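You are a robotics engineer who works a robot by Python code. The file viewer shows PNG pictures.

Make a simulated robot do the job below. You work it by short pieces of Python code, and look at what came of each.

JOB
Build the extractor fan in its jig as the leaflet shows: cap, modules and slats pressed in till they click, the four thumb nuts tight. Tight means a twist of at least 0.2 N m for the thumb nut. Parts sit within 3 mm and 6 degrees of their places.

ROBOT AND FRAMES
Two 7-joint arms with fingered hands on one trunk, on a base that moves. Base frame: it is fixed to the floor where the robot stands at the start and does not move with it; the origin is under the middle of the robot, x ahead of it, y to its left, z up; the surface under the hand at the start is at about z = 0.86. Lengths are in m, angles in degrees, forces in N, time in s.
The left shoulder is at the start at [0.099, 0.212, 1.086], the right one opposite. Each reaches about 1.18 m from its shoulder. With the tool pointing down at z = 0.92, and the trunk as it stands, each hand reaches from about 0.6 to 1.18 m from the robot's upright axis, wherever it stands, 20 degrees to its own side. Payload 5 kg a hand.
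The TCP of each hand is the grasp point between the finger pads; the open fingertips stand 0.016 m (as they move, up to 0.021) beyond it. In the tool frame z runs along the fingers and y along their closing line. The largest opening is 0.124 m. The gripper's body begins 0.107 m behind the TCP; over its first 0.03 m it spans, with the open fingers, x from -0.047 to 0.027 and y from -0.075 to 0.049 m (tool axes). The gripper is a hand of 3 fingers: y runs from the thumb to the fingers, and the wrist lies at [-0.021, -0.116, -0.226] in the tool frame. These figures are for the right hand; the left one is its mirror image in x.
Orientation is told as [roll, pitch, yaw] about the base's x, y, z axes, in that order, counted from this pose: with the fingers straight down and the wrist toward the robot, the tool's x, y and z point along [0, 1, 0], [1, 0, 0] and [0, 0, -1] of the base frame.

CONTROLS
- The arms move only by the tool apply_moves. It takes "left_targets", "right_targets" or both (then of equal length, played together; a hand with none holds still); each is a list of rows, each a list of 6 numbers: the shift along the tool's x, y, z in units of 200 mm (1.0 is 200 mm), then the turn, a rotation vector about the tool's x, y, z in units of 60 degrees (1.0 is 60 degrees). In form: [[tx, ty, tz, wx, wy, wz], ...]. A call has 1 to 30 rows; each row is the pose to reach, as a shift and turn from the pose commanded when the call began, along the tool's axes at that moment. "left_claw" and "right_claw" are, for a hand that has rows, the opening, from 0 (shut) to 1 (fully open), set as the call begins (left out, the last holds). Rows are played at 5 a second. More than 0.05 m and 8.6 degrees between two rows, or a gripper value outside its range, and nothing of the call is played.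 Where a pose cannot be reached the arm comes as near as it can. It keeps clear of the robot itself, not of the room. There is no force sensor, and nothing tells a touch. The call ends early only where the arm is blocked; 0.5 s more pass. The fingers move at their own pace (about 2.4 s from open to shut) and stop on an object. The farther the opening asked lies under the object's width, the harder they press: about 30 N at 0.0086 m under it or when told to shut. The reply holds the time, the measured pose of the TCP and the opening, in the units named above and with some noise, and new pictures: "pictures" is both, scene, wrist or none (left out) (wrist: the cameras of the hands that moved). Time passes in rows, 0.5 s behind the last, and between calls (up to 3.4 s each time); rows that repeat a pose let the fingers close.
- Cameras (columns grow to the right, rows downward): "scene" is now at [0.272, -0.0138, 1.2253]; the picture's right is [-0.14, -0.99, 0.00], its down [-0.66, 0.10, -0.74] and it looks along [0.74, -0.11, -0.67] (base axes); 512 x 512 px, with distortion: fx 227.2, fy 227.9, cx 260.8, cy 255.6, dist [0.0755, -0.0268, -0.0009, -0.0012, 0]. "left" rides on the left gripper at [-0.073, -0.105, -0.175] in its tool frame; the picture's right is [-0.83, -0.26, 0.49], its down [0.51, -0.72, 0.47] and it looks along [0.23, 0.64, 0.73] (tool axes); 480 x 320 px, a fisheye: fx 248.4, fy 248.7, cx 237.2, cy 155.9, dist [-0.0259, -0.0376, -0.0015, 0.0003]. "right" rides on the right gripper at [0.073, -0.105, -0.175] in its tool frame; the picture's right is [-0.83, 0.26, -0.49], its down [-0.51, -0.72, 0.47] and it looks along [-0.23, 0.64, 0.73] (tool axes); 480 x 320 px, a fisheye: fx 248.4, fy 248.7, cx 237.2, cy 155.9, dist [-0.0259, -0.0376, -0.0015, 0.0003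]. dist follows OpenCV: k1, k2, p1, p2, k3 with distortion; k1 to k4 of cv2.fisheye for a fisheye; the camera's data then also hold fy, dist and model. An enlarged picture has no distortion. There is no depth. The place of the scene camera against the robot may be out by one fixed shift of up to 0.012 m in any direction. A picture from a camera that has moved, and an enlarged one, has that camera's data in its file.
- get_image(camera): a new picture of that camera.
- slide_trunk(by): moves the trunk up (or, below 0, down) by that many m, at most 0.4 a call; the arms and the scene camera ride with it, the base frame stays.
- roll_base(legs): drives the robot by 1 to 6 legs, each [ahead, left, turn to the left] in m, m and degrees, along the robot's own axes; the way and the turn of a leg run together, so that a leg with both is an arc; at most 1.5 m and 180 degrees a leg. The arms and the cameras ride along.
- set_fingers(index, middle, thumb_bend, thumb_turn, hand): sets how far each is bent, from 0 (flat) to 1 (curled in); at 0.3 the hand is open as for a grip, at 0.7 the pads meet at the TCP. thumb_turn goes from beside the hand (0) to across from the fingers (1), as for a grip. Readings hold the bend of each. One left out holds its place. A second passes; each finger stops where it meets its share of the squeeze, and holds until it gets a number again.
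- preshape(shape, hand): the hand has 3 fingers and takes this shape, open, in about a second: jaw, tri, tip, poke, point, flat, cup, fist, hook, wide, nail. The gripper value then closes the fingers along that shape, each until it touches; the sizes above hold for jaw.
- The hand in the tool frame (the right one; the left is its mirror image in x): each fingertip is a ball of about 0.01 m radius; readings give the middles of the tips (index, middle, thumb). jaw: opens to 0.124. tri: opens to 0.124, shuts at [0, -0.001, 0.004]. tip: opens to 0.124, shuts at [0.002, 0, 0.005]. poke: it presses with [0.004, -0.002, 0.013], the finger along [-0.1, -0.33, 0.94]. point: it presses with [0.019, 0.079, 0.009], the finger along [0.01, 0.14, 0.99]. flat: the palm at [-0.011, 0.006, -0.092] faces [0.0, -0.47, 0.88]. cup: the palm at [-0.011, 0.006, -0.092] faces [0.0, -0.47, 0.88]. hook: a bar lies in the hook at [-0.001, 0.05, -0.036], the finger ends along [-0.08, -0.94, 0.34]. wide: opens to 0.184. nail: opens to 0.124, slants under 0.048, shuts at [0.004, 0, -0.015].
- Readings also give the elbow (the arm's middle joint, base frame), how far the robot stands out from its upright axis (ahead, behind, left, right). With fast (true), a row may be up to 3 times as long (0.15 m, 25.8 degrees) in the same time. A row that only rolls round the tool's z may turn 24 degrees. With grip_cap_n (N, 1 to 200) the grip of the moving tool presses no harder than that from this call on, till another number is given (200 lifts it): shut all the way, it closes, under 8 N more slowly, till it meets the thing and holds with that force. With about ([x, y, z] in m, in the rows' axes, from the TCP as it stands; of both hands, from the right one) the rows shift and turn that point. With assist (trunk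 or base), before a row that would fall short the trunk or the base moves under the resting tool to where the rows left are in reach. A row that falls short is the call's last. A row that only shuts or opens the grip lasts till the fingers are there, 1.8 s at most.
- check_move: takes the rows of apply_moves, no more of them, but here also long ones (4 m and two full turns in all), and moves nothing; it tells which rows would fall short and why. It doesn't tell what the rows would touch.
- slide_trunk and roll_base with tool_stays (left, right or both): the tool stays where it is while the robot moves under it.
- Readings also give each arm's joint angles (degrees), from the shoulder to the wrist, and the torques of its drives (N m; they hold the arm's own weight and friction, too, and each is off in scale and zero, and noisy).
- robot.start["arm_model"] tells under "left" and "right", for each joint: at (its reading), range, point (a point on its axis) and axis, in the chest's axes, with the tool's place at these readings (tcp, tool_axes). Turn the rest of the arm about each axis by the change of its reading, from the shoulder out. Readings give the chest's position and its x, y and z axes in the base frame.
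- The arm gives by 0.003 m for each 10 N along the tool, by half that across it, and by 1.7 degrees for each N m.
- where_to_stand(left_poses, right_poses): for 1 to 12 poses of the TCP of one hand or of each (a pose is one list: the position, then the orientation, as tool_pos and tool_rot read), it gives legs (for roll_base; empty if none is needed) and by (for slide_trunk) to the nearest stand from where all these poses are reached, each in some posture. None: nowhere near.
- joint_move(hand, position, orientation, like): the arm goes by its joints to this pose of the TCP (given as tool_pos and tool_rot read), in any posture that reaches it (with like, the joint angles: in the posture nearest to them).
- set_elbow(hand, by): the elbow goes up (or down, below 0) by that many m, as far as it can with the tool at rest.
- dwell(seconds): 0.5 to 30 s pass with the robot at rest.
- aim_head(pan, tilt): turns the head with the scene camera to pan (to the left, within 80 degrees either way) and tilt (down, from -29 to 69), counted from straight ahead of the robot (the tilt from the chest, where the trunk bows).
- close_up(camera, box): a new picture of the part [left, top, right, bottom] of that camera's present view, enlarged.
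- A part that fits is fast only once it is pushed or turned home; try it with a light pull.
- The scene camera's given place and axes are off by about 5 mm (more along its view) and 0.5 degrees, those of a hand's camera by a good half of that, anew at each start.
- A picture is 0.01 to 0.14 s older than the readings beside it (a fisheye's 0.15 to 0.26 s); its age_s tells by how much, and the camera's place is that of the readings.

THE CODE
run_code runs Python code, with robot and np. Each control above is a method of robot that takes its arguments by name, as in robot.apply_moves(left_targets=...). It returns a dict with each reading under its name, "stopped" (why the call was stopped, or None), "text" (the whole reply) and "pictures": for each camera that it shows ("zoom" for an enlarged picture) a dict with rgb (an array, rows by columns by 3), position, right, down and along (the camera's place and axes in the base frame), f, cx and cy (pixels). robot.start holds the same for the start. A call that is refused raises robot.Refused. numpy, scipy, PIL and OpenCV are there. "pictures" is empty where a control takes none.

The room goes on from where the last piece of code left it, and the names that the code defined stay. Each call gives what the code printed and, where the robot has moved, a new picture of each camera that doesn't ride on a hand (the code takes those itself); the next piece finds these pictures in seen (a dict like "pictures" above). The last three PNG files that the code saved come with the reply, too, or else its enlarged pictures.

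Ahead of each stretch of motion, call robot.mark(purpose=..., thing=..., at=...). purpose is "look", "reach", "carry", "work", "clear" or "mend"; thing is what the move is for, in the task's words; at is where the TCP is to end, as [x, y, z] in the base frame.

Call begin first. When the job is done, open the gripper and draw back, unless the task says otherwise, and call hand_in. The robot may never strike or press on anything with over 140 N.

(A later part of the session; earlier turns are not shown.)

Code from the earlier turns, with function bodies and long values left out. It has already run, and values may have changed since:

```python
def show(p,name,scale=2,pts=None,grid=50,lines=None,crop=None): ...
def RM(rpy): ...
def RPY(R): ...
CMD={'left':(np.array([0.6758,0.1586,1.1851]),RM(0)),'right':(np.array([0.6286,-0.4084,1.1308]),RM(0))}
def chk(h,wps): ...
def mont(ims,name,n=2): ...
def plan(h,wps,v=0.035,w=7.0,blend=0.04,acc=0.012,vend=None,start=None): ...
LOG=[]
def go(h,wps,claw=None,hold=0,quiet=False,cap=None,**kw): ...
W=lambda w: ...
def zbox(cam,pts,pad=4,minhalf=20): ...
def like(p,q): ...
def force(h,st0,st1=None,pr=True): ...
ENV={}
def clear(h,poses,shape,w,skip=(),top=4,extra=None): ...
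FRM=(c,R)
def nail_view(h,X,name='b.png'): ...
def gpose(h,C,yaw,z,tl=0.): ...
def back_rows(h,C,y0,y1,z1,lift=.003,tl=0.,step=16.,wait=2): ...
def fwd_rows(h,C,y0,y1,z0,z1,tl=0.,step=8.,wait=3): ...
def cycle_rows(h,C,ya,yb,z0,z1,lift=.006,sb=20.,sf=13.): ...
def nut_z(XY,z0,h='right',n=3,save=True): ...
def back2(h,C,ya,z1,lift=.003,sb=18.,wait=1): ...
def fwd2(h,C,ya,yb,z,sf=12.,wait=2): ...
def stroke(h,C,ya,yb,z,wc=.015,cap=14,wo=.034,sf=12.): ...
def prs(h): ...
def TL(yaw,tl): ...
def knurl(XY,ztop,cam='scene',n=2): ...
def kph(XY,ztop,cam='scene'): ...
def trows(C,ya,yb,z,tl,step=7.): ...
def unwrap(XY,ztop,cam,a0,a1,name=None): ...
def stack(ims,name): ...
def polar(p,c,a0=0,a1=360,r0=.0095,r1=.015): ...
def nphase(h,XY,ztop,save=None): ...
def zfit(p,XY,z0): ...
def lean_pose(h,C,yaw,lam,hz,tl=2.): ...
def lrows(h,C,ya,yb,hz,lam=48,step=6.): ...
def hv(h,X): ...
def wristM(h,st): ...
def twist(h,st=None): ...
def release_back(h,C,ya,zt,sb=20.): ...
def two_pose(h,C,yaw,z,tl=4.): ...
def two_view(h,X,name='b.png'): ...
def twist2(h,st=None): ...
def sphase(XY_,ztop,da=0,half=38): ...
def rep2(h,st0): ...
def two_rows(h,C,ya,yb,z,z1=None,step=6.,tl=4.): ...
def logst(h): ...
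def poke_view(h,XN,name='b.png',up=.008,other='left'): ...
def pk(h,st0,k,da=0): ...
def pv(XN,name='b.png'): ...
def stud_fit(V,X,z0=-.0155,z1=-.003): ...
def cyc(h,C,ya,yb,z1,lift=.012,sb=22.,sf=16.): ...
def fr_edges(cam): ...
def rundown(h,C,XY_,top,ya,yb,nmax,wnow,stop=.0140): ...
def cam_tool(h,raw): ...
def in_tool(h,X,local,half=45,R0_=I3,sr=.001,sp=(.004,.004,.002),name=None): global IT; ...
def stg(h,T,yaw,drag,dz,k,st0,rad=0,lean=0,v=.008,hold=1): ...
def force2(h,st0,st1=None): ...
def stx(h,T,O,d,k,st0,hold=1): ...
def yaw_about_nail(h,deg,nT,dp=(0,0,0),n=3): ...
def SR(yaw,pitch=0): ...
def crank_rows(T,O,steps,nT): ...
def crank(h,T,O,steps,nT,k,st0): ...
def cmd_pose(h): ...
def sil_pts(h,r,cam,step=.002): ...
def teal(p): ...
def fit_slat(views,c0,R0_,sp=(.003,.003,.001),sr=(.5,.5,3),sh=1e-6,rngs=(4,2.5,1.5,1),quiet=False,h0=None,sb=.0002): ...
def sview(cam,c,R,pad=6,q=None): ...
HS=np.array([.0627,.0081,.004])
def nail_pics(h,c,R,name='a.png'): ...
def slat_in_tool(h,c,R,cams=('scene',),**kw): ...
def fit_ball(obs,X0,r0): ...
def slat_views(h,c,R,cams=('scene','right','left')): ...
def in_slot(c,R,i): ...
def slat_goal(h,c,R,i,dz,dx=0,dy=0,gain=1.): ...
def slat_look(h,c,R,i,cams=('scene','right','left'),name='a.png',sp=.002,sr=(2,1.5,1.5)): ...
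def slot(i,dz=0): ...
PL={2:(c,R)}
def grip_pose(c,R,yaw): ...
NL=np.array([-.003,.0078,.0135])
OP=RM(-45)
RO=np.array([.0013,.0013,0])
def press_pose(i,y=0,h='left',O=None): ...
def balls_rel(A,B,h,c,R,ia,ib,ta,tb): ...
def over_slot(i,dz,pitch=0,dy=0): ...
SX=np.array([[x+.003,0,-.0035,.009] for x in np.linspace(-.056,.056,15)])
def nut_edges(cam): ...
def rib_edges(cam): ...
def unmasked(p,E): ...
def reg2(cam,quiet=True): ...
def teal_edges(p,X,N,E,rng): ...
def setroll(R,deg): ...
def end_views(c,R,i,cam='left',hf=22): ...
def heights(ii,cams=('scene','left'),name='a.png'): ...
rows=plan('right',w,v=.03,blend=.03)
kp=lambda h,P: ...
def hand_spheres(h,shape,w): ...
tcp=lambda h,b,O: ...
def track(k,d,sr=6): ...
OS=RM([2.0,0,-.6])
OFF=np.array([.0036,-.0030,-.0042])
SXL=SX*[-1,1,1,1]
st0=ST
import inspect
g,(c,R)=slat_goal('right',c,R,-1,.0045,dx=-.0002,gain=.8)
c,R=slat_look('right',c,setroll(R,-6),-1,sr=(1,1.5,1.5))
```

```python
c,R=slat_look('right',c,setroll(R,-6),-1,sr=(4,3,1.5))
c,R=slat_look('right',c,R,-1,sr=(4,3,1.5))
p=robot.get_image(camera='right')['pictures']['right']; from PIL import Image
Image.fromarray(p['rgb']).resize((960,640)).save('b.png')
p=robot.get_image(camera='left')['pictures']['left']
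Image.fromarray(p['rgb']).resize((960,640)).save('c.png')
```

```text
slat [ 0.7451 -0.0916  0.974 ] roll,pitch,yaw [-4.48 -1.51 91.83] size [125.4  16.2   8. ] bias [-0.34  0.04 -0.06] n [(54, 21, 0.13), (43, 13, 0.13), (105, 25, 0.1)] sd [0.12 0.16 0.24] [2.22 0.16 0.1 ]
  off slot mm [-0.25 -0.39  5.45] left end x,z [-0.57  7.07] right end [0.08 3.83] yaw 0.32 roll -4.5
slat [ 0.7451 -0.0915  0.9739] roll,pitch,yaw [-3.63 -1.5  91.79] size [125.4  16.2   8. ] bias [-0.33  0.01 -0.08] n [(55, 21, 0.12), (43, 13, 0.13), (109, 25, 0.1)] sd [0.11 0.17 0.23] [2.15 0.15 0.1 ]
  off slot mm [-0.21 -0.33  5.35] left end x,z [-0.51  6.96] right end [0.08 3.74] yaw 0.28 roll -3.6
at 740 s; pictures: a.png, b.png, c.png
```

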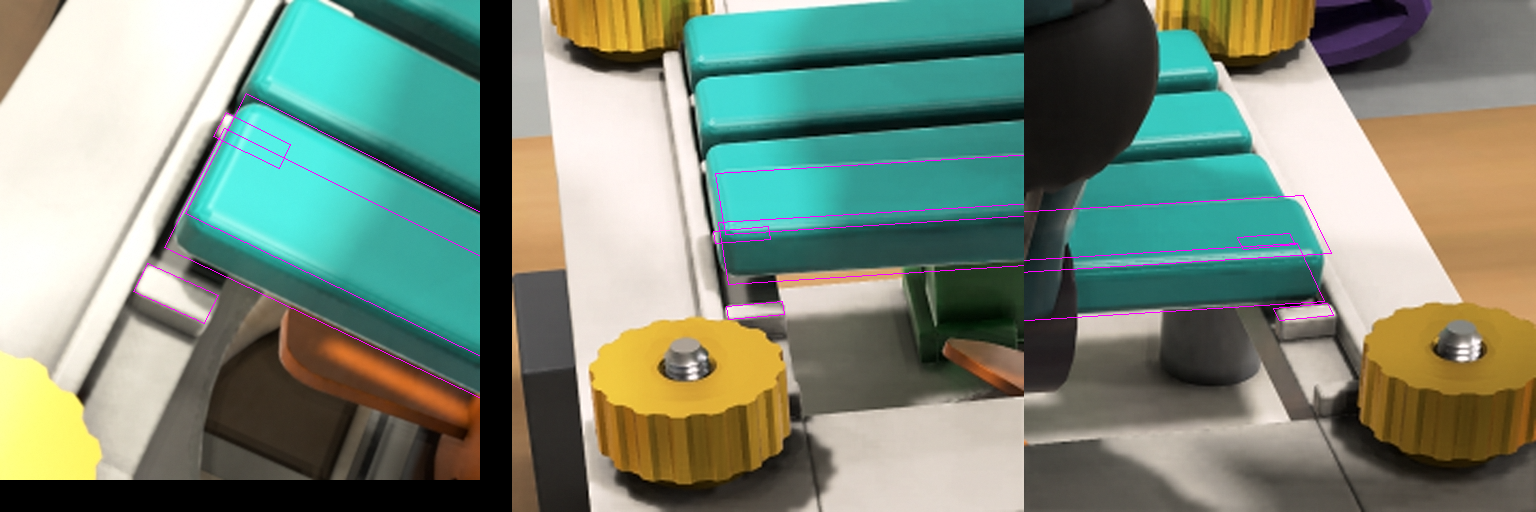

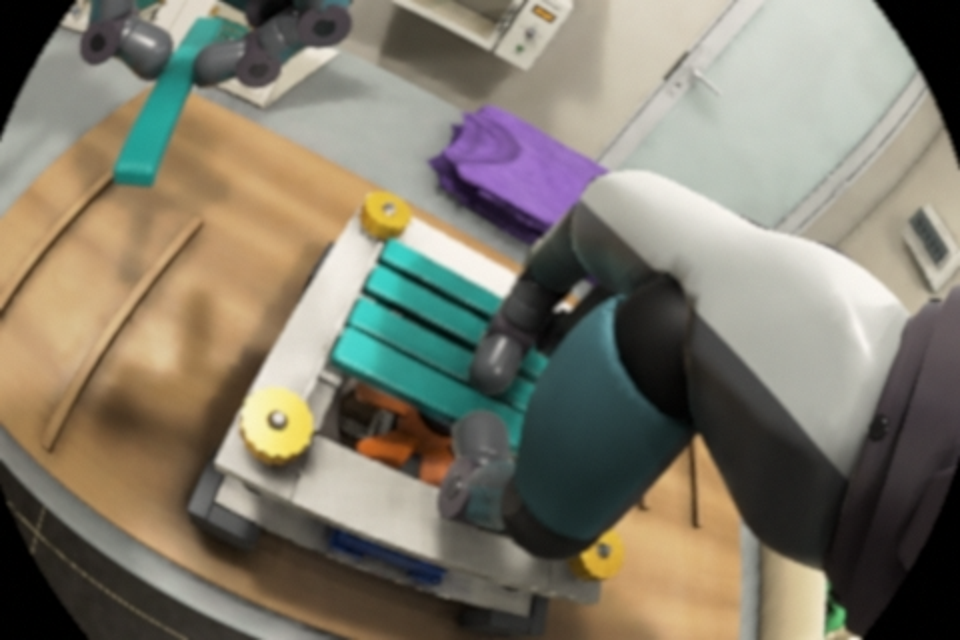

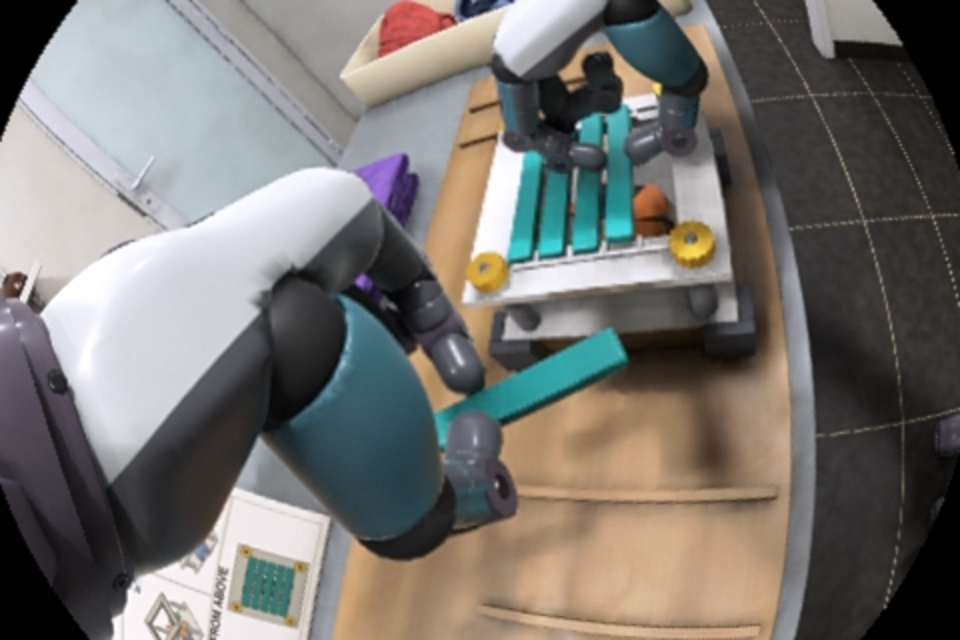

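```python
end_views(c,R,-1,'left')
q=reg2('scene')
mont([show(like(zbox('scene',[slot(-1)[0]+FRM[1]@np.array([0,.055*s,.004])],minhalf=10),q),None,1.5,grid=0) for s in(1,-1)],'a.png')
print(force('right',st0))
```

```text
reg left [ 0.5 -0.5 -0.1] [-0.07  0.06  0.78] 132 124
force on hand [-0.9 -0.3  1.1] resid [-0.49 -0.18  0.12  0.51 -0.08  0.01 -0.05]
[-0.9157 -0.3106  1.1425]
at 740 s; pictures: b.png, a.png
```

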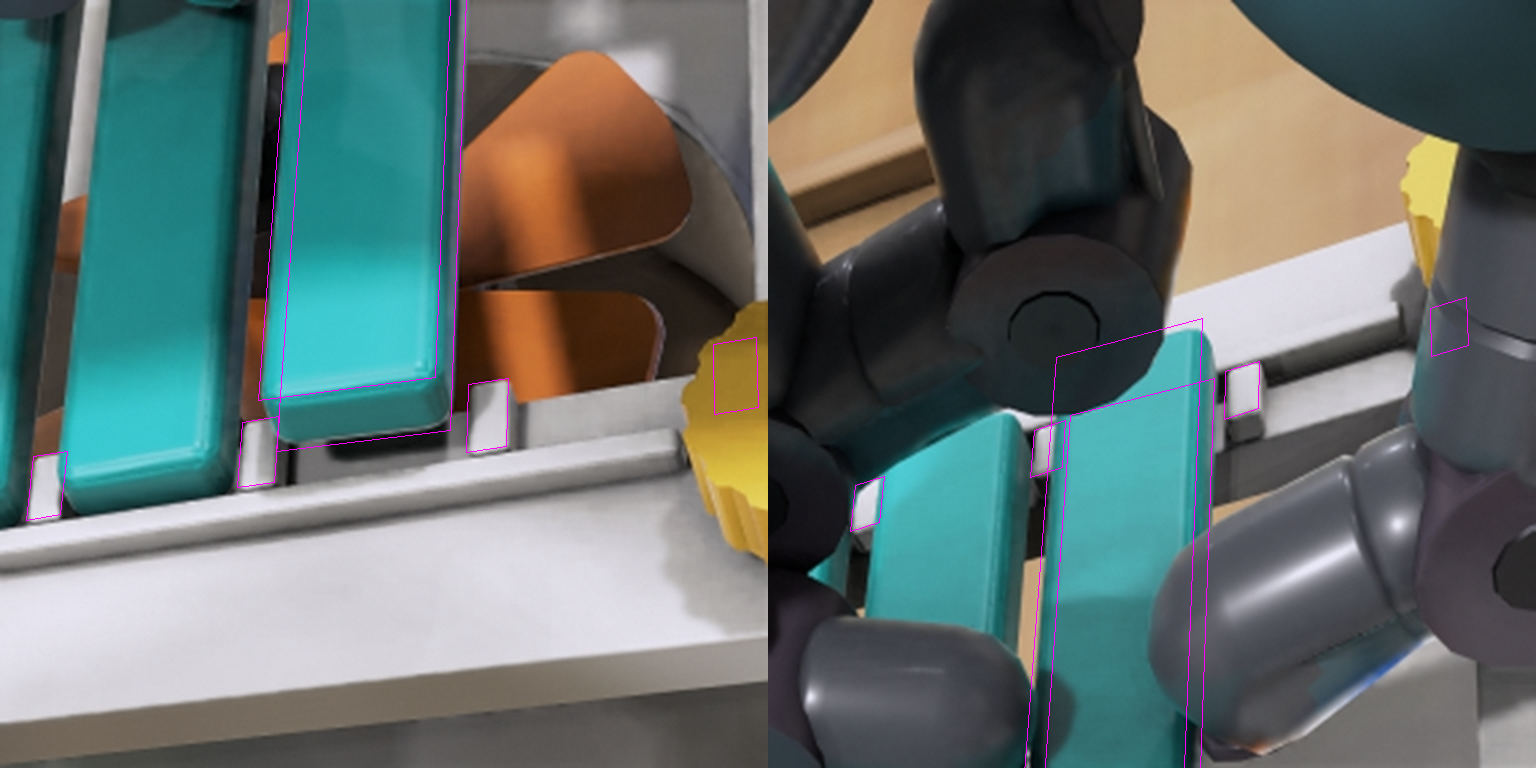

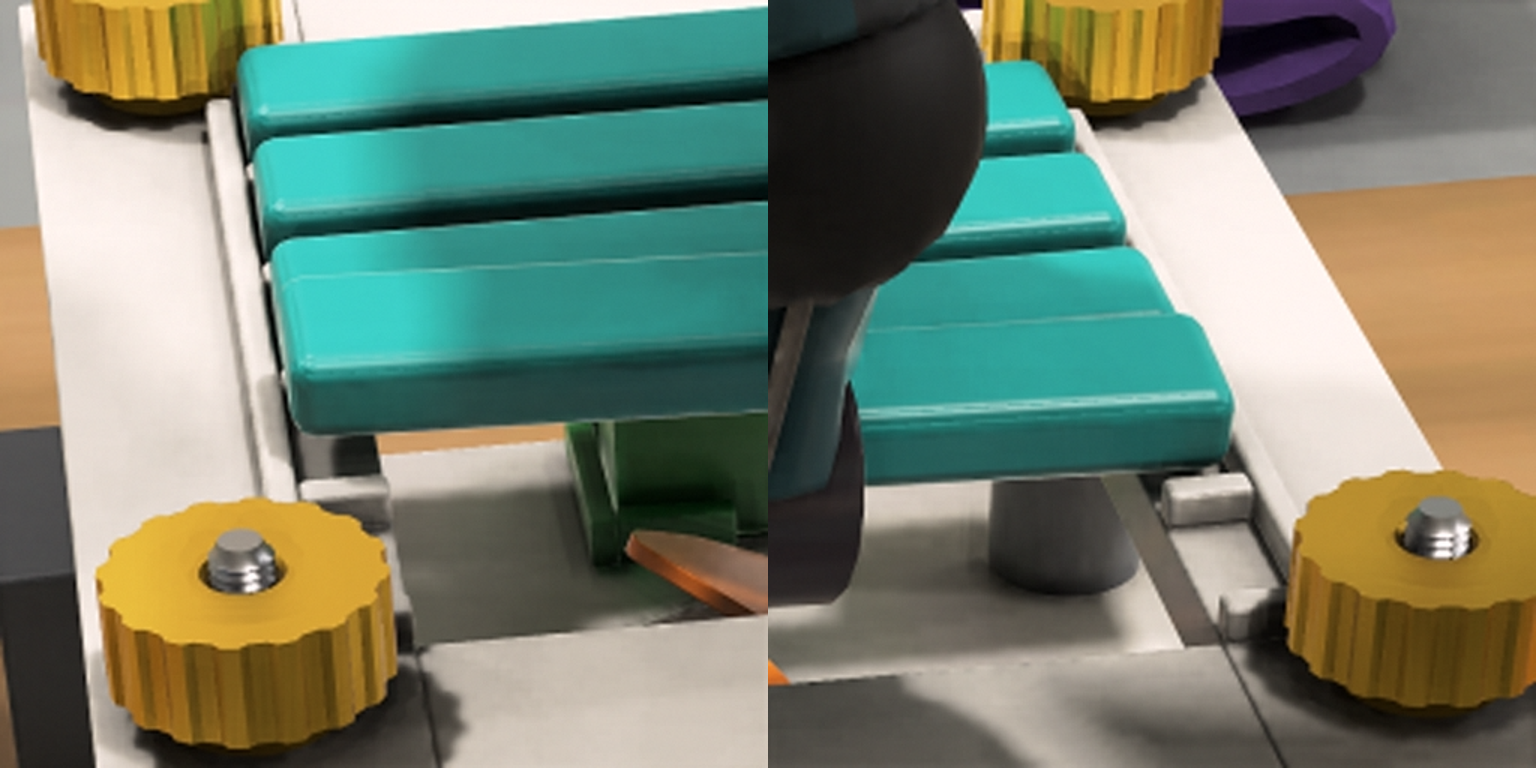

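```python
p,Rh=CMD['right']
go('right',[(p+[0,.0002,-.0036],Rh)],v=.004,hold=2)
print(force('right',st0))
c=c+[0,0,-.003]
c,R=slat_look('right',c,setroll(R,-4),-1,sr=(2,2,1.5))
end_views(c,R,-1,'left')
```

```text
right pos [ 0.7488 -0.0947  0.9659] rot [3.1, -5.1, -1.5] err mm [-1.1 -0.5  0. ] deg [-0.  -0.1  0.2] w 0.0097 tips [[0.0062, 0.0146, -0.0141], [-0.0117, -0.0037, -0.0716], [0.0027, -0.0182, -0.0169]]
   q [144.5, 46.2, -100.2, 119.0, -118.1, 73.7, -99.0] tq [30.98, -3.8, 14.78, -3.67, -0.64, -0.08, 0.27]
t 741.1 stopped None chest [0.0823, 0.0003, 1.1007]
force on hand [0.1 0.3 2.8] resid [-0.35  0.21  0.14 -0.02  0.   -0.02 -0.02]
[0.1373 0.3198 2.7561]
slat [ 0.7452 -0.091   0.9713] roll,pitch,yaw [-3.76 -1.17 91.42] size [125.4  16.2   8. ] bias [-0.03  0.15 -0.04] n [(66, 25, 0.16), (43, 14, 0.08), (122, 24, 0.09)] sd [0.1  0.12 0.19] [1.52 0.18 0.1 ]
  off slot mm [-0.09  0.16  2.78] left end x,z [-0.    4.05] right end [-0.18  1.51] yaw -0.09 roll -3.7
reg left [ 0.5 -0.5  0. ] [-0.09  0.06  0.77] 133 118
at 741 s; pictures: scene, a.png, b.png
```

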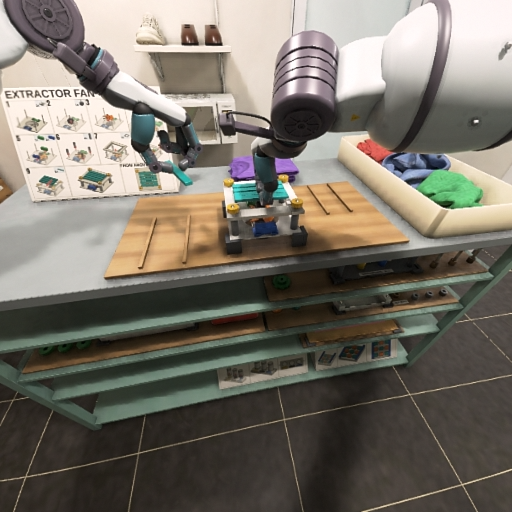

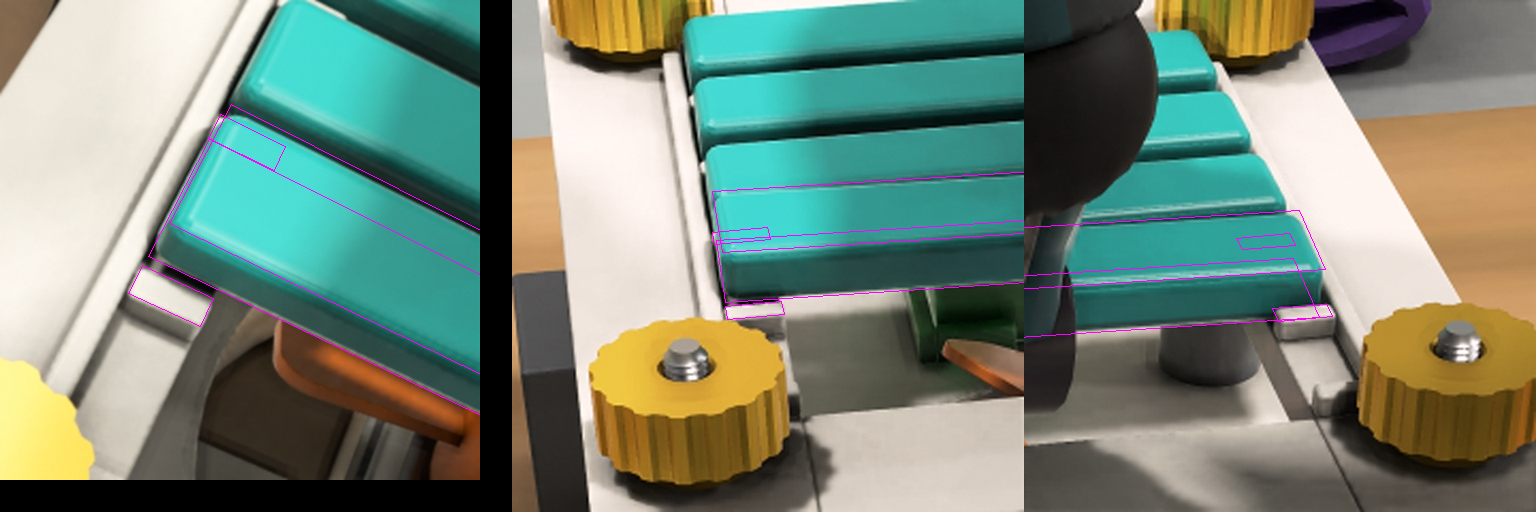

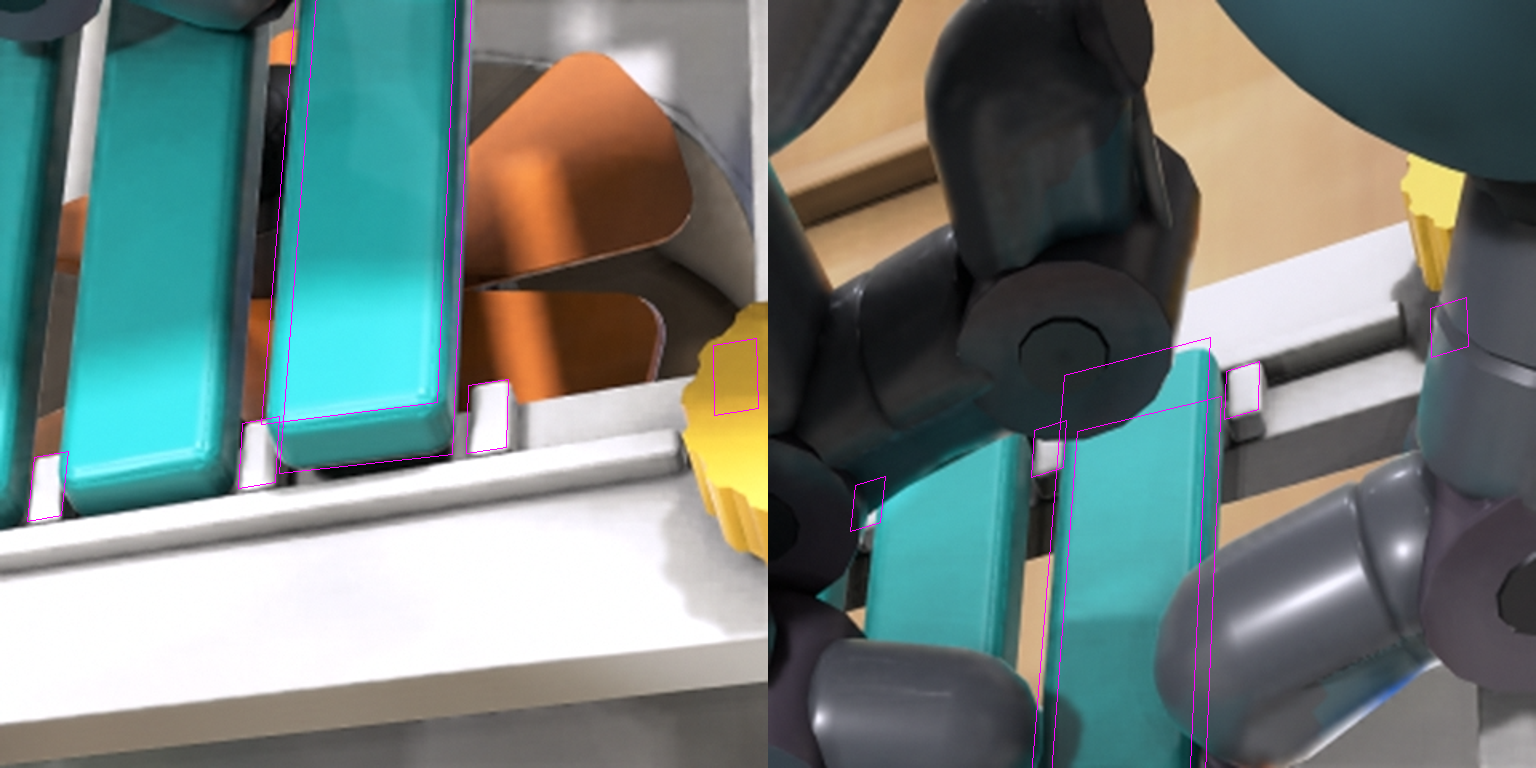

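```python
p,Rh=CMD['right']
robot.mark(purpose='clear',thing='slat',at=[float(x) for x in p+[0,0,.001]])
go('right',[(p+[0,0,.001],Rh)],claw=W(.020),v=.004,hold=2,cap=200)
c,R=slot(-1,.002)
c,R=slat_look('right',c,R,-1,sr=(2,2,1.5))
```

```text
right pos [ 0.7485 -0.0947  0.966 ] rot [3.1, -5.1, -1.5] err mm [-1.4 -0.5 -0.9] deg [-0.  -0.1  0.2] w 0.0192 tips [[0.0048, 0.0185, -0.0144], [-0.0117, -0.0037, -0.0716], [0.0022, -0.0225, -0.0175]]
   q [144.5, 46.2, -100.1, 119.0, -118.1, 73.7, -99.0] tq [32.43, -4.02, 14.92, -3.92, -0.91, -0.03, 0.24]
t 742.2 stopped None chest [0.0823, 0.0004, 1.1007]
slat [ 0.7449 -0.0912  0.9706] roll,pitch,yaw [-0.14  0.2  91.34] size [125.4  16.2   8. ] bias [-0.06  0.1  -0.12] n [(69, 30, 0.16), (43, 17, 0.09), (128, 23, 0.1)] sd [0.1  0.1  0.19] [1.56 0.17 0.11]
  off slot mm [-0.36 -0.01  2.04] left end x,z [-0.19  1.89] right end [-0.53  2.19] yaw -0.16 roll -0.1
at 742 s; pictures: scene, a.png
```

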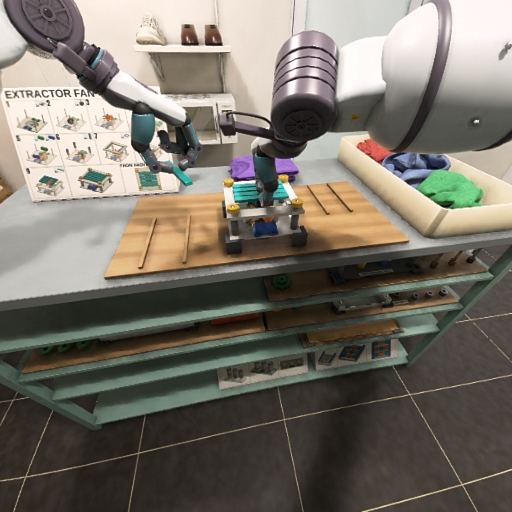

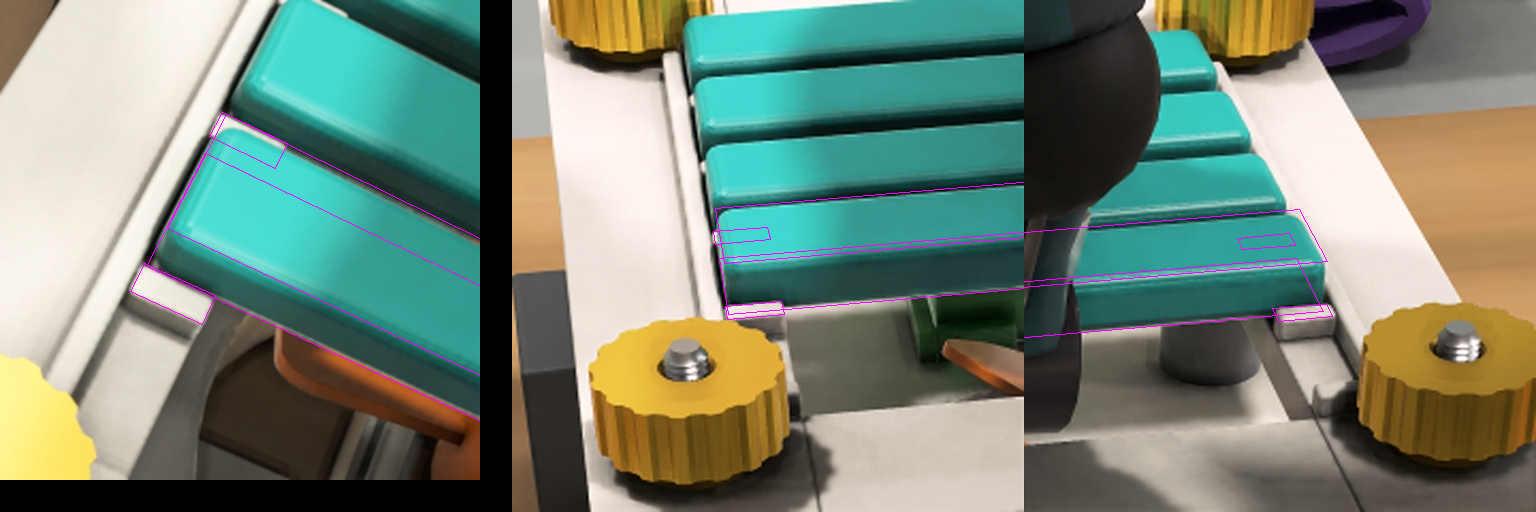

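```python
PL[-1]=(c,R); ENV['slat-1']=('b',c,R,HS)
print(RPY(OP),RO,NL)
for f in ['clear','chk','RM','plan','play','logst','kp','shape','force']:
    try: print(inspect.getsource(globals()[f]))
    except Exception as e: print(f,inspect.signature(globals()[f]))
print(list(ENV.keys()))
print(OFF,RPY(OS))
```

```text
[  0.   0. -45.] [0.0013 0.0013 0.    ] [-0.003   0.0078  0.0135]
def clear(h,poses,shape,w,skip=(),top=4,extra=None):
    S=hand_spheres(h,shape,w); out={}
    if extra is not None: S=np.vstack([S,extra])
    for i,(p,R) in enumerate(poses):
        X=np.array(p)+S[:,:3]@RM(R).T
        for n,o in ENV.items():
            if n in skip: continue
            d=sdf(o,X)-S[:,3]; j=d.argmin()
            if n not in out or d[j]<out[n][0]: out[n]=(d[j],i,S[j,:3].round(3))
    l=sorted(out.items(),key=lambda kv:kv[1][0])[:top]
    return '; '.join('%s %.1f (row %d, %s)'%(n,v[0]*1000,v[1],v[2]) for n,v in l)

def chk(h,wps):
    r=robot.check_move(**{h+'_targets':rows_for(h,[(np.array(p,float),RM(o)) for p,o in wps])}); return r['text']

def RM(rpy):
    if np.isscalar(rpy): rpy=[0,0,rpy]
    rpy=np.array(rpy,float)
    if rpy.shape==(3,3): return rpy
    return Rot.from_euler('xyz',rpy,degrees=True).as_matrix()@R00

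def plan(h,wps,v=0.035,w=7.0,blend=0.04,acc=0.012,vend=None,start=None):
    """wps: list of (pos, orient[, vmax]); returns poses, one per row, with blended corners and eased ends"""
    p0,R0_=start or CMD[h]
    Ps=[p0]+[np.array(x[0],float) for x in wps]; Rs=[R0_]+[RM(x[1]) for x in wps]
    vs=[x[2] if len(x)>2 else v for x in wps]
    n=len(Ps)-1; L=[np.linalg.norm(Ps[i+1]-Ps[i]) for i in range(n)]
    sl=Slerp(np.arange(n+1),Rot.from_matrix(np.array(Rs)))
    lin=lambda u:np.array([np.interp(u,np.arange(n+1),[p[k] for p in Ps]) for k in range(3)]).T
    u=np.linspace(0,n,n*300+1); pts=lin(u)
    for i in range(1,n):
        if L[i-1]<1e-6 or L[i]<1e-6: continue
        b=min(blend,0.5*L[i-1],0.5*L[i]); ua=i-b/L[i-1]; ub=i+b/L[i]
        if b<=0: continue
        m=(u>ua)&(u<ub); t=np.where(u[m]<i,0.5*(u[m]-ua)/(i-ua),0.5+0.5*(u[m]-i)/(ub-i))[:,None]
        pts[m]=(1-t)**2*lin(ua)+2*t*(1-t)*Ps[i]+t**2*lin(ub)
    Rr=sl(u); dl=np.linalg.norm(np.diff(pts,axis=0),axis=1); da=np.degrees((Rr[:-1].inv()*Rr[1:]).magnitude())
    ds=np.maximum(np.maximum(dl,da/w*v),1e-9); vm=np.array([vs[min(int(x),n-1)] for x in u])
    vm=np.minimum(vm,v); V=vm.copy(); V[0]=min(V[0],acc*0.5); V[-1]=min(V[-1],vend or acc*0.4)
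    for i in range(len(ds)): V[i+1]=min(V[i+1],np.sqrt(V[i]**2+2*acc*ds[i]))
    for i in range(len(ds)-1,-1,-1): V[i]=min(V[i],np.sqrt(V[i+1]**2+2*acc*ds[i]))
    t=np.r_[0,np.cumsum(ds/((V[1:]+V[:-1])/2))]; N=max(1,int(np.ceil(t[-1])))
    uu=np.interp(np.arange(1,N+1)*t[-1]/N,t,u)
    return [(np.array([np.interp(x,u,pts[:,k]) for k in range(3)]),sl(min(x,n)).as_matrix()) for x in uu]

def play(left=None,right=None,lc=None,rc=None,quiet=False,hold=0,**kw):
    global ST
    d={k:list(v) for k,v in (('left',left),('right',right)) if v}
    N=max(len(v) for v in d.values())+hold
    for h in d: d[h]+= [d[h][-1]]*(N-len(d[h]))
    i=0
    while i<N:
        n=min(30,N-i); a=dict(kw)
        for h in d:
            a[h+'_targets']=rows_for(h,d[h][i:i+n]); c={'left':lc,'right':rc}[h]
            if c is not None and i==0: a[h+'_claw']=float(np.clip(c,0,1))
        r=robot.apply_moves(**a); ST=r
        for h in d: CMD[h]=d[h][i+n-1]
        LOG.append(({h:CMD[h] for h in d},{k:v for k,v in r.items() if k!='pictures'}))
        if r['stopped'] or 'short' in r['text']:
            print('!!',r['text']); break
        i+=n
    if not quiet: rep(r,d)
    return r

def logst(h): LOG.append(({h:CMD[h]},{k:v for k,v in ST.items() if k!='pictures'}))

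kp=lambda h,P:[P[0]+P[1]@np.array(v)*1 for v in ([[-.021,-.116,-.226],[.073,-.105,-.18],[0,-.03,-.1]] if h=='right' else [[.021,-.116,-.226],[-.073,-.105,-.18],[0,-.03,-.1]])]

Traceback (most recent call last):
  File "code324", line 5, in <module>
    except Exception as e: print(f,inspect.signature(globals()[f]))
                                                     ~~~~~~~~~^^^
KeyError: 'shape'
at 742 s; pictures: none, as the robot has not moved
```

```python
print(list(ENV.keys()))
print(OFF,RPY(OS))
print(np.round(SX,4),np.round(SXL,4))
for k,v in ENV.items():
    if 'slat' in k or 'nut' in k or 'fr' in k: print(k,v)
# earlier presses
for cm,r in LOG[-40:]:
    print(round(r.get('time',0),1) if 'time' in r else '',{h:(np.round(v[0],4).tolist(),np.round(RPY(v[1]),1).tolist()) for h,v in cm.items()})
```

```text
['board', 'plate', 'studFL', 'studFR', 'studBL', 'studBR', 'blkx11', 'blky11', 'blkx1-1', 'blky1-1', 'blkx-11', 'blky-11', 'blkx-1-1', 'blky-1-1', 'hub', 'blades', 'basket', 'cloth', 'leaflet', 'cap', 'green', 'blue', 'spBL', 'spFL', 'spFR', 'spBR', 'battL', 'battR', 'frameF', 'frameB', 'frameS1', 'ribs1', 'rail1', 'frameS-1', 'ribs-1', 'rail-1', 'nutBR', 'nutFR', 'nutFL', 'nutBL', 'battR0', 'battR1', 'slat2', 'slat1', 'slat0', 'slat-1']
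[ 0.0036 -0.003  -0.0042] [ 2.   0.  -0.6]
[[-0.053   0.     -0.0035  0.009 ]
 [-0.045   0.     -0.0035  0.009 ]
 [-0.037   0.     -0.0035  0.009 ]
 [-0.029   0.     -0.0035  0.009 ]
 [-0.021   0.     -0.0035  0.009 ]
 [-0.013   0.     -0.0035  0.009 ]
 [-0.005   0.     -0.0035  0.009 ]
 [ 0.003   0.     -0.0035  0.009 ]
 [ 0.011   0.     -0.0035  0.009 ]
 [ 0.019   0.     -0.0035  0.009 ]
 [ 0.027   0.     -0.0035  0.009 ]
 [ 0.035   0.     -0.0035  0.009 ]
 [ 0.043   0.     -0.0035  0.009 ]
 [ 0.051   0.     -0.0035  0.009 ]
 [ 0.059   0.     -0.0035  0.009 ]] [[ 0.053   0.     -0.0035  0.009 ]
 [ 0.045   0.     -0.0035  0.009 ]
 [ 0.037   0.     -0.0035  0.009 ]
 [ 0.029   0.     -0.0035  0.009 ]
 [ 0.021   0.     -0.0035  0.009 ]
 [ 0.013   0.     -0.0035  0.009 ]
 [ 0.005   0.     -0.0035  0.009 ]
 [-0.003   0.     -0.0035  0.009 ]
 [-0.011   0.     -0.0035  0.009 ]
 [-0.019   0.     -0.0035  0.009 ]
 [-0.027   0.     -0.0035  0.009 ]
 [-0.035   0.     -0.0035  0.009 ]
 [-0.043   0.     -0.0035  0.009 ]
 [-0.051   0.     -0.0035  0.009 ]
 [-0.059   0.     -0.0035  0.009 ]]
frameF ('b', array([ 0.6968, -0.0921,  0.9608]), array([[ 0.9998, -0.022 ,  0.    ],
       [ 0.022 ,  0.9998,  0.    ],
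       [ 0.    ,  0.    ,  1.    ]]), array([0.0146, 0.085 , 0.0037]))
frameB ('b', array([ 0.8376, -0.089 ,  0.9608]), array([[ 0.9998, -0.022 ,  0.    ],
       [ 0.022 ,  0.9998,  0.    ],
       [ 0.    ,  0.    ,  1.    ]]), array([0.0146, 0.085 , 0.0037]))
frameS1 ('b', array([ 0.7656, -0.0205,  0.9608]), array([[ 0.9998, -0.022 ,  0.    ],
       [ 0.022 ,  0.9998,  0.    ],
       [ 0.    ,  0.    ,  1.    ]]), array([0.056 , 0.015 , 0.0037]))
frameS-1 ('b', array([ 0.7687, -0.1605,  0.9608]), array([[ 0.9998, -0.022 ,  0.    ],
       [ 0.022 ,  0.9998,  0.    ],
       [ 0.    ,  0.    ,  1.    ]]), array([0.056 , 0.015 , 0.0037]))
nutBR ('c', array([ 0.833 , -0.1603,  0.9782]), 0.0127, 0.0137)
nutFR ('c', array([ 0.7049, -0.1634,  0.9782]), 0.0127, 0.0137)
nutFL ('c', array([ 0.7012, -0.0219,  0.9785]), 0.0127, 0.0137)
nutBL ('c', array([ 0.8285, -0.0185,  0.9786]), 0.0127, 0.0137)
slat2 ('b', array([ 0.811 , -0.0895,  0.9695]), array([[-0.0358, -0.9994,  0.0002],
       [ 0.9994, -0.0358, -0.0014],
       [ 0.0014,  0.0002,  1.    ]]), array([0.0627, 0.0081, 0.004 ]))
slat1 ('b', array([ 0.7891, -0.09  ,  0.9693]), array([[-0.0251, -0.9997,  0.0002],
       [ 0.9997, -0.0251, -0.0004],
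       [ 0.0004,  0.0002,  1.    ]]), array([0.0627, 0.0081, 0.004 ]))
slat0 ('b', array([ 0.7668, -0.0906,  0.9696]), array([[-0.0249, -0.9997,  0.0004],
       [ 0.9997, -0.0249,  0.001 ],
       [-0.001 ,  0.0004,  1.    ]]), array([0.0627, 0.0081, 0.004 ]))
slat-1 ('b', array([ 0.7449, -0.0912,  0.9706]), array([[-0.0234, -0.9997, -0.0025],
       [ 0.9997, -0.0234,  0.0035],
       [-0.0036, -0.0024,  1.    ]]), array([0.0627, 0.0081, 0.004 ]))
 {'right': ([0.7939, -0.0928, 0.9801], [2.0, -4.0, 1.4])}
 {'right': ([0.7948, -0.0924, 0.9726], [2.3, -4.0, -1.3])}
 {'right': ([0.7936, -0.0916, 0.9674], [2.6, -4.0, -1.2])}
 {'right': ([0.7938, -0.0931, 0.9666], [1.8, -4.0, -1.4])}
 {'right': ([0.7948, -0.093, 0.9663], [1.3, -4.0, -1.8])}
 {'right': ([0.7962, -0.093, 0.9668], [1.3, -4.0, -2.3])}
 {'right': ([0.7946, -0.0932, 0.9665], [1.3, -4.0, -2.3])}
 {'right': ([0.7941, -0.0932, 0.9673], [1.3, -4.0, -1.8])}
 {'right': ([0.7941, -0.0932, 0.9683], [1.3, -4.0, -1.8])}
 {'left': ([0.7856, -0.0291, 0.994], [0.0, 0.0, -45.0]), 'right': ([0.9575, -0.2668, 0.8919], [-5.1, 0.0, 20.8])}
 {'left': ([0.7866, -0.0291, 0.979], [0.0, 0.0, -45.0])}
 {'left': ([0.7886, -0.0291, 0.965], [0.0, 0.0, -45.0])}
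 {'left': ([0.79, 0.09, 1.02], [0.0, 0.0, -60.0])}
 {'right': ([0.9597, -0.2693, 0.8814], [-5.1, 0.0, 20.8])}
 {'right': ([0.9597, -0.2693, 0.8814], [-5.1, 0.0, 20.8])}
 {'right': ([0.9598, -0.2697, 0.8794], [-5.1, 0.0, 20.8])}
 {'right': ([0.9598, -0.2697, 0.8794], [-5.1, 0.0, 20.8])}
 {'right': ([0.7719, -0.0931, 0.9759], [2.2, -5.0, -1.0])}
 {'right': ([0.7709, -0.0945, 0.9705], [2.4, -5.0, -1.7])}
 {'right': ([0.7701, -0.0945, 0.9663], [2.4, -5.0, -1.8])}
 {'right': ([0.7695, -0.0947, 0.9668], [2.4, -5.0, -1.3])}
 {'right': ([0.7695, -0.0947, 0.9678], [2.4, -5.0, -1.3])}
 {'left': ([0.7661, -0.0817, 0.994], [0.0, 0.0, -45.0]), 'right': ([0.7767, -0.3413, 0.93], [0.0, 0.0, -40.0])}
 {'left': ([0.7681, -0.0817, 0.968], [0.0, 0.0, -45.0])}
 {'left': ([0.7556, 0.0743, 0.93], [0.0, 0.0, -30.0])}
 {'right': ([0.7767, -0.3413, 0.93], [0.0, 0.0, -40.0])}
 {'left': ([0.7556, 0.0743, 0.93], [0.0, 0.0, -30.0])}
 {'left': ([0.7757, 0.077, 0.885], [0.0, 0.0, -30.0]), 'right': ([0.7574, -0.3436, 0.8872], [0.0, 0.0, -40.0])}
 {'left': ([0.6885, 0.0342, 0.8808], [-9.0, 0.0, 3.5]), 'right': ([0.8235, -0.3562, 0.8846], [0.0, 0.0, -30.0])}
 {'left': ([0.7609, 0.068, 0.9318], [-6.0, 0.0, -5.0]), 'right': ([0.768, -0.3549, 0.9296], [0.0, 0.0, -40.0])}
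 {'left': ([0.7609, 0.068, 0.9318], [-6.0, 0.0, -5.0])}
 {'right': ([0.768, -0.3549, 0.9296], [0.0, 0.0, -40.0])}
 {'left': ([0.9046, 0.0142, 0.8843], [0.0, 0.0, -93.4]), 'right': ([0.7676, -0.3804, 0.8844], [0.0, 0.0, -90.7])}
 {'left': ([0.9074, 0.0135, 0.8713], [0.0, 0.0, -93.4]), 'right': ([0.7673, -0.3813, 0.8711], [0.0, 0.0, -90.7])}
 {'left': ([0.9074, 0.0135, 0.8713], [0.0, 0.0, -93.4]), 'right': ([0.7673, -0.3813, 0.8711], [0.0, 0.0, -90.7])}
 {'left': ([0.79, 0.09, 1.02], [0.0, 0.0, -60.0]), 'right': ([0.7492, -0.0942, 0.9747], [2.2, -5.0, -0.6])}
 {'right': ([0.7498, -0.0952, 0.9715], [3.0, -5.0, -1.4])}
 {'right': ([0.7499, -0.0944, 0.9695], [3.1, -5.0, -1.7])}
 {'right': ([0.7499, -0.0942, 0.9659], [3.1, -5.0, -1.7])}
 {'right': ([0.7499, -0.0942, 0.9669], [3.1, -5.0, -1.7])}
at 742 s; pictures: none, as the robot has not moved
```

```python
OR_=RM(45)
pp=press_pose(-1,0,h='right',O=OR_); print(pp)
p,Rh=CMD['right']
wps=[(p+[0,0,.02],Rh,.015),(np.r_[pp[:2],1.008],OR_)]
print(chk('right',wps+[(pp+[0,0,-.02],OR_)]))
rows=plan('right',wps); print(len(rows))
print(clear('right',rows[2:],'nail',.02))
try: print(clear('right',[(np.r_[pp[:2],1.008],OR_),(pp,OR_)],'poke',.02))
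except Exception as e: print(e)
print(min(np.linalg.norm(a-b) for r_ in rows for a in kp('right',r_) for b in kp('left',CMD['left'])))
```

```text
[ 0.7432 -0.0975  0.986 ]
Traceback (most recent call last):
  File "code326", line 5, in <module>
    print(chk('right',wps+[(pp+[0,0,-.02],OR_)]))
          ~~~^^^^^^^^^^^^^^^^^^^^^^^^^^^^^^^^^^^
  File "code16", line 32, in chk
    r=robot.check_move(**{h+'_targets':rows_for(h,[(np.array(p,float),RM(o)) for p,o in wps])}); return r['text']
                                                                                 ^^^
ValueError: too many values to unpack (expected 2)
at 742 s; pictures: none, as the robot has not moved
```

```python
print(chk('right',[w[:2] for w in wps]+[(pp+[0,0,-.02],OR_)]))
rows=plan('right',wps); print(len(rows))
print(clear('right',rows[2:],'nail',.02))
try: print(clear('right',[(np.r_[pp[:2],1.008],OR_),(pp,OR_)],'poke',.02))
except Exception as e: print(e)
print(min(np.linalg.norm(a-b) for r_ in rows for a in kp('right',r_) for b in kp('left',CMD['left'])))
print(press_pose(0))
```

```text
every row is in reach
right fingertips at the last pose, as now bent (base frame): [[0.752, -0.08, 0.98], [0.748, -0.109, 1.037], [0.725, -0.112, 0.983]]
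10
slat-1 20.1 (row 0, [ 0.003 -0.022 -0.016]); slat0 22.2 (row 0, [ 0.005  0.02  -0.014]); slat1 23.7 (row 0, [ 0.005  0.028 -0.015]); frameF 23.9 (row 0, [-0.005 -0.046 -0.016])
'poke'
0.1836444391809696
[ 0.7651 -0.0817  0.986 ]
at 742 s; pictures: scene
```

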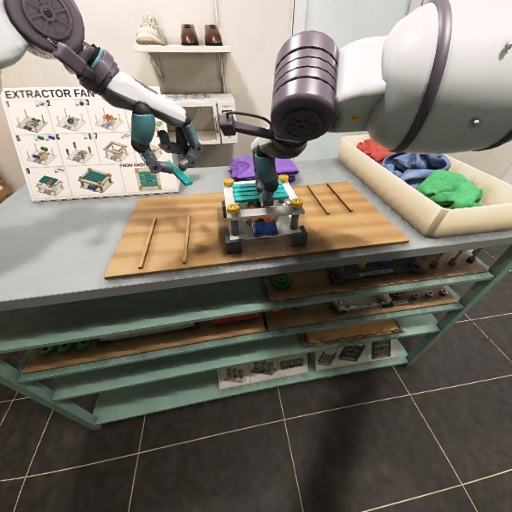

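```python
robot.mark(purpose='reach',thing='slat',at=[float(x) for x in pp])
go('right',wps,quiet=True)
ST=robot.preshape(shape='poke',hand='right'); logst('right')
go('right',[(pp+[.001,0,.006],OR_)],v=.015)
st0=ST
print({k:v for k,v in ST.items() if 'tip' in k})
X=slot(-1,.01)[0]
mont([show(like(zbox('scene',[X],minhalf=20),reg2('scene')),None,1.5,grid=0),show(like(zbox('left',[X],minhalf=40),reg2('left')),None,1.5,grid=0)],'a.png')
```

```text
right pos [ 0.7441 -0.0966  0.9925] rot [0.0, 0.2, 45.4] err mm [-0.1  0.9  0.5] deg [-0.1  0.1  0.4] w 0.0002 tips [[0.0049, 0.0005, 0.0039], [-0.0124, -0.0046, -0.0564], [0.0083, -0.0036, -0.0505]]
   q [142.4, 49.9, -95.1, 109.0, -87.1, 58.1, -163.9] tq [32.96, -5.03, 16.8, -3.74, -0.11, -1.05, 0.32]
t 747.1 stopped None chest [0.0825, -0.0004, 1.1012]
{'left_fingertips': [[-0.0059, 0.0137, -0.0138], [0.0128, -0.0039, -0.0698], [-0.0029, -0.0179, -0.0159]], 'right_fingertips': [[0.0049, 0.0005, 0.0039], [-0.0124, -0.0046, -0.0564], [0.0083, -0.0036, -0.0505]]}
at 747 s; pictures: scene, a.png
```

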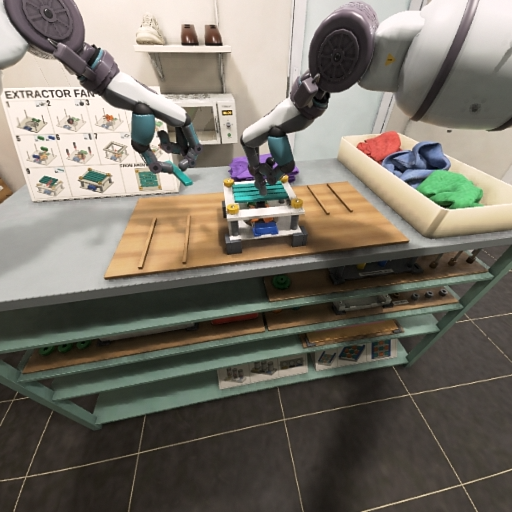

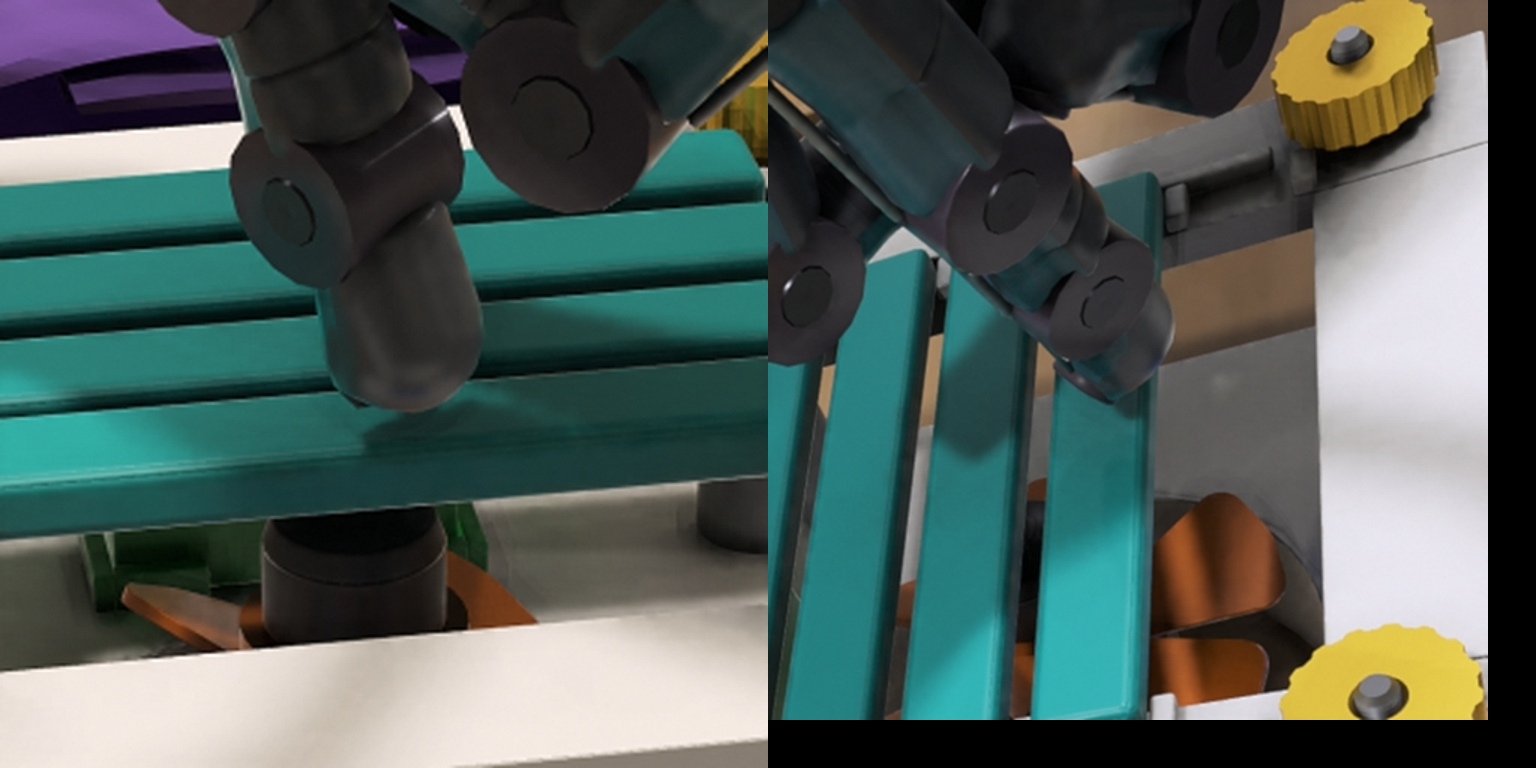

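```python
tgt=np.r_[pp[0]+.003,pp[1],.968]
robot.mark(purpose='work',thing='slat',at=[float(x) for x in tgt])
go('right',[(tgt,OR_)],v=.008,hold=1)
force('right',st0)
mont([show(like(zbox('scene',[X],minhalf=20),reg2('scene')),None,1.5,grid=0),show(like(zbox('left',[X],minhalf=40),reg2('left')),None,1.5,grid=0)],'b.png')
heights([-1],('scene','left'))
```

```text
right pos [ 0.745  -0.0961  0.9866] rot [0.1, -1.0, 45.3] err mm [-1.2  1.4 18.6] deg [ 0.8 -0.6  0.3] w 0.0002 tips [[0.0049, -0.0008, 0.0032], [-0.0124, -0.0046, -0.0564], [0.0085, -0.0046, -0.05]]
   q [141.2, 50.2, -94.7, 109.0, -88.2, 56.7, -163.8] tq [11.18, -5.72, -3.35, 1.91, 0.46, 3.42, -0.36]
t 748.6 stopped None chest [0.0794, 0.0001, 1.1028]
force on hand [ 2.4  1.  34.4] resid [ 0.82  0.02 -0.24  1.02 -0.02 -0.08 -0.23]
-1  off slot mm [-0.13 -0.1   1.09] left end x,z [-0.3   1.65] right end [0.04 0.53] yaw 0.16 roll -0.0
at 749 s; pictures: scene, b.png, a.png
```

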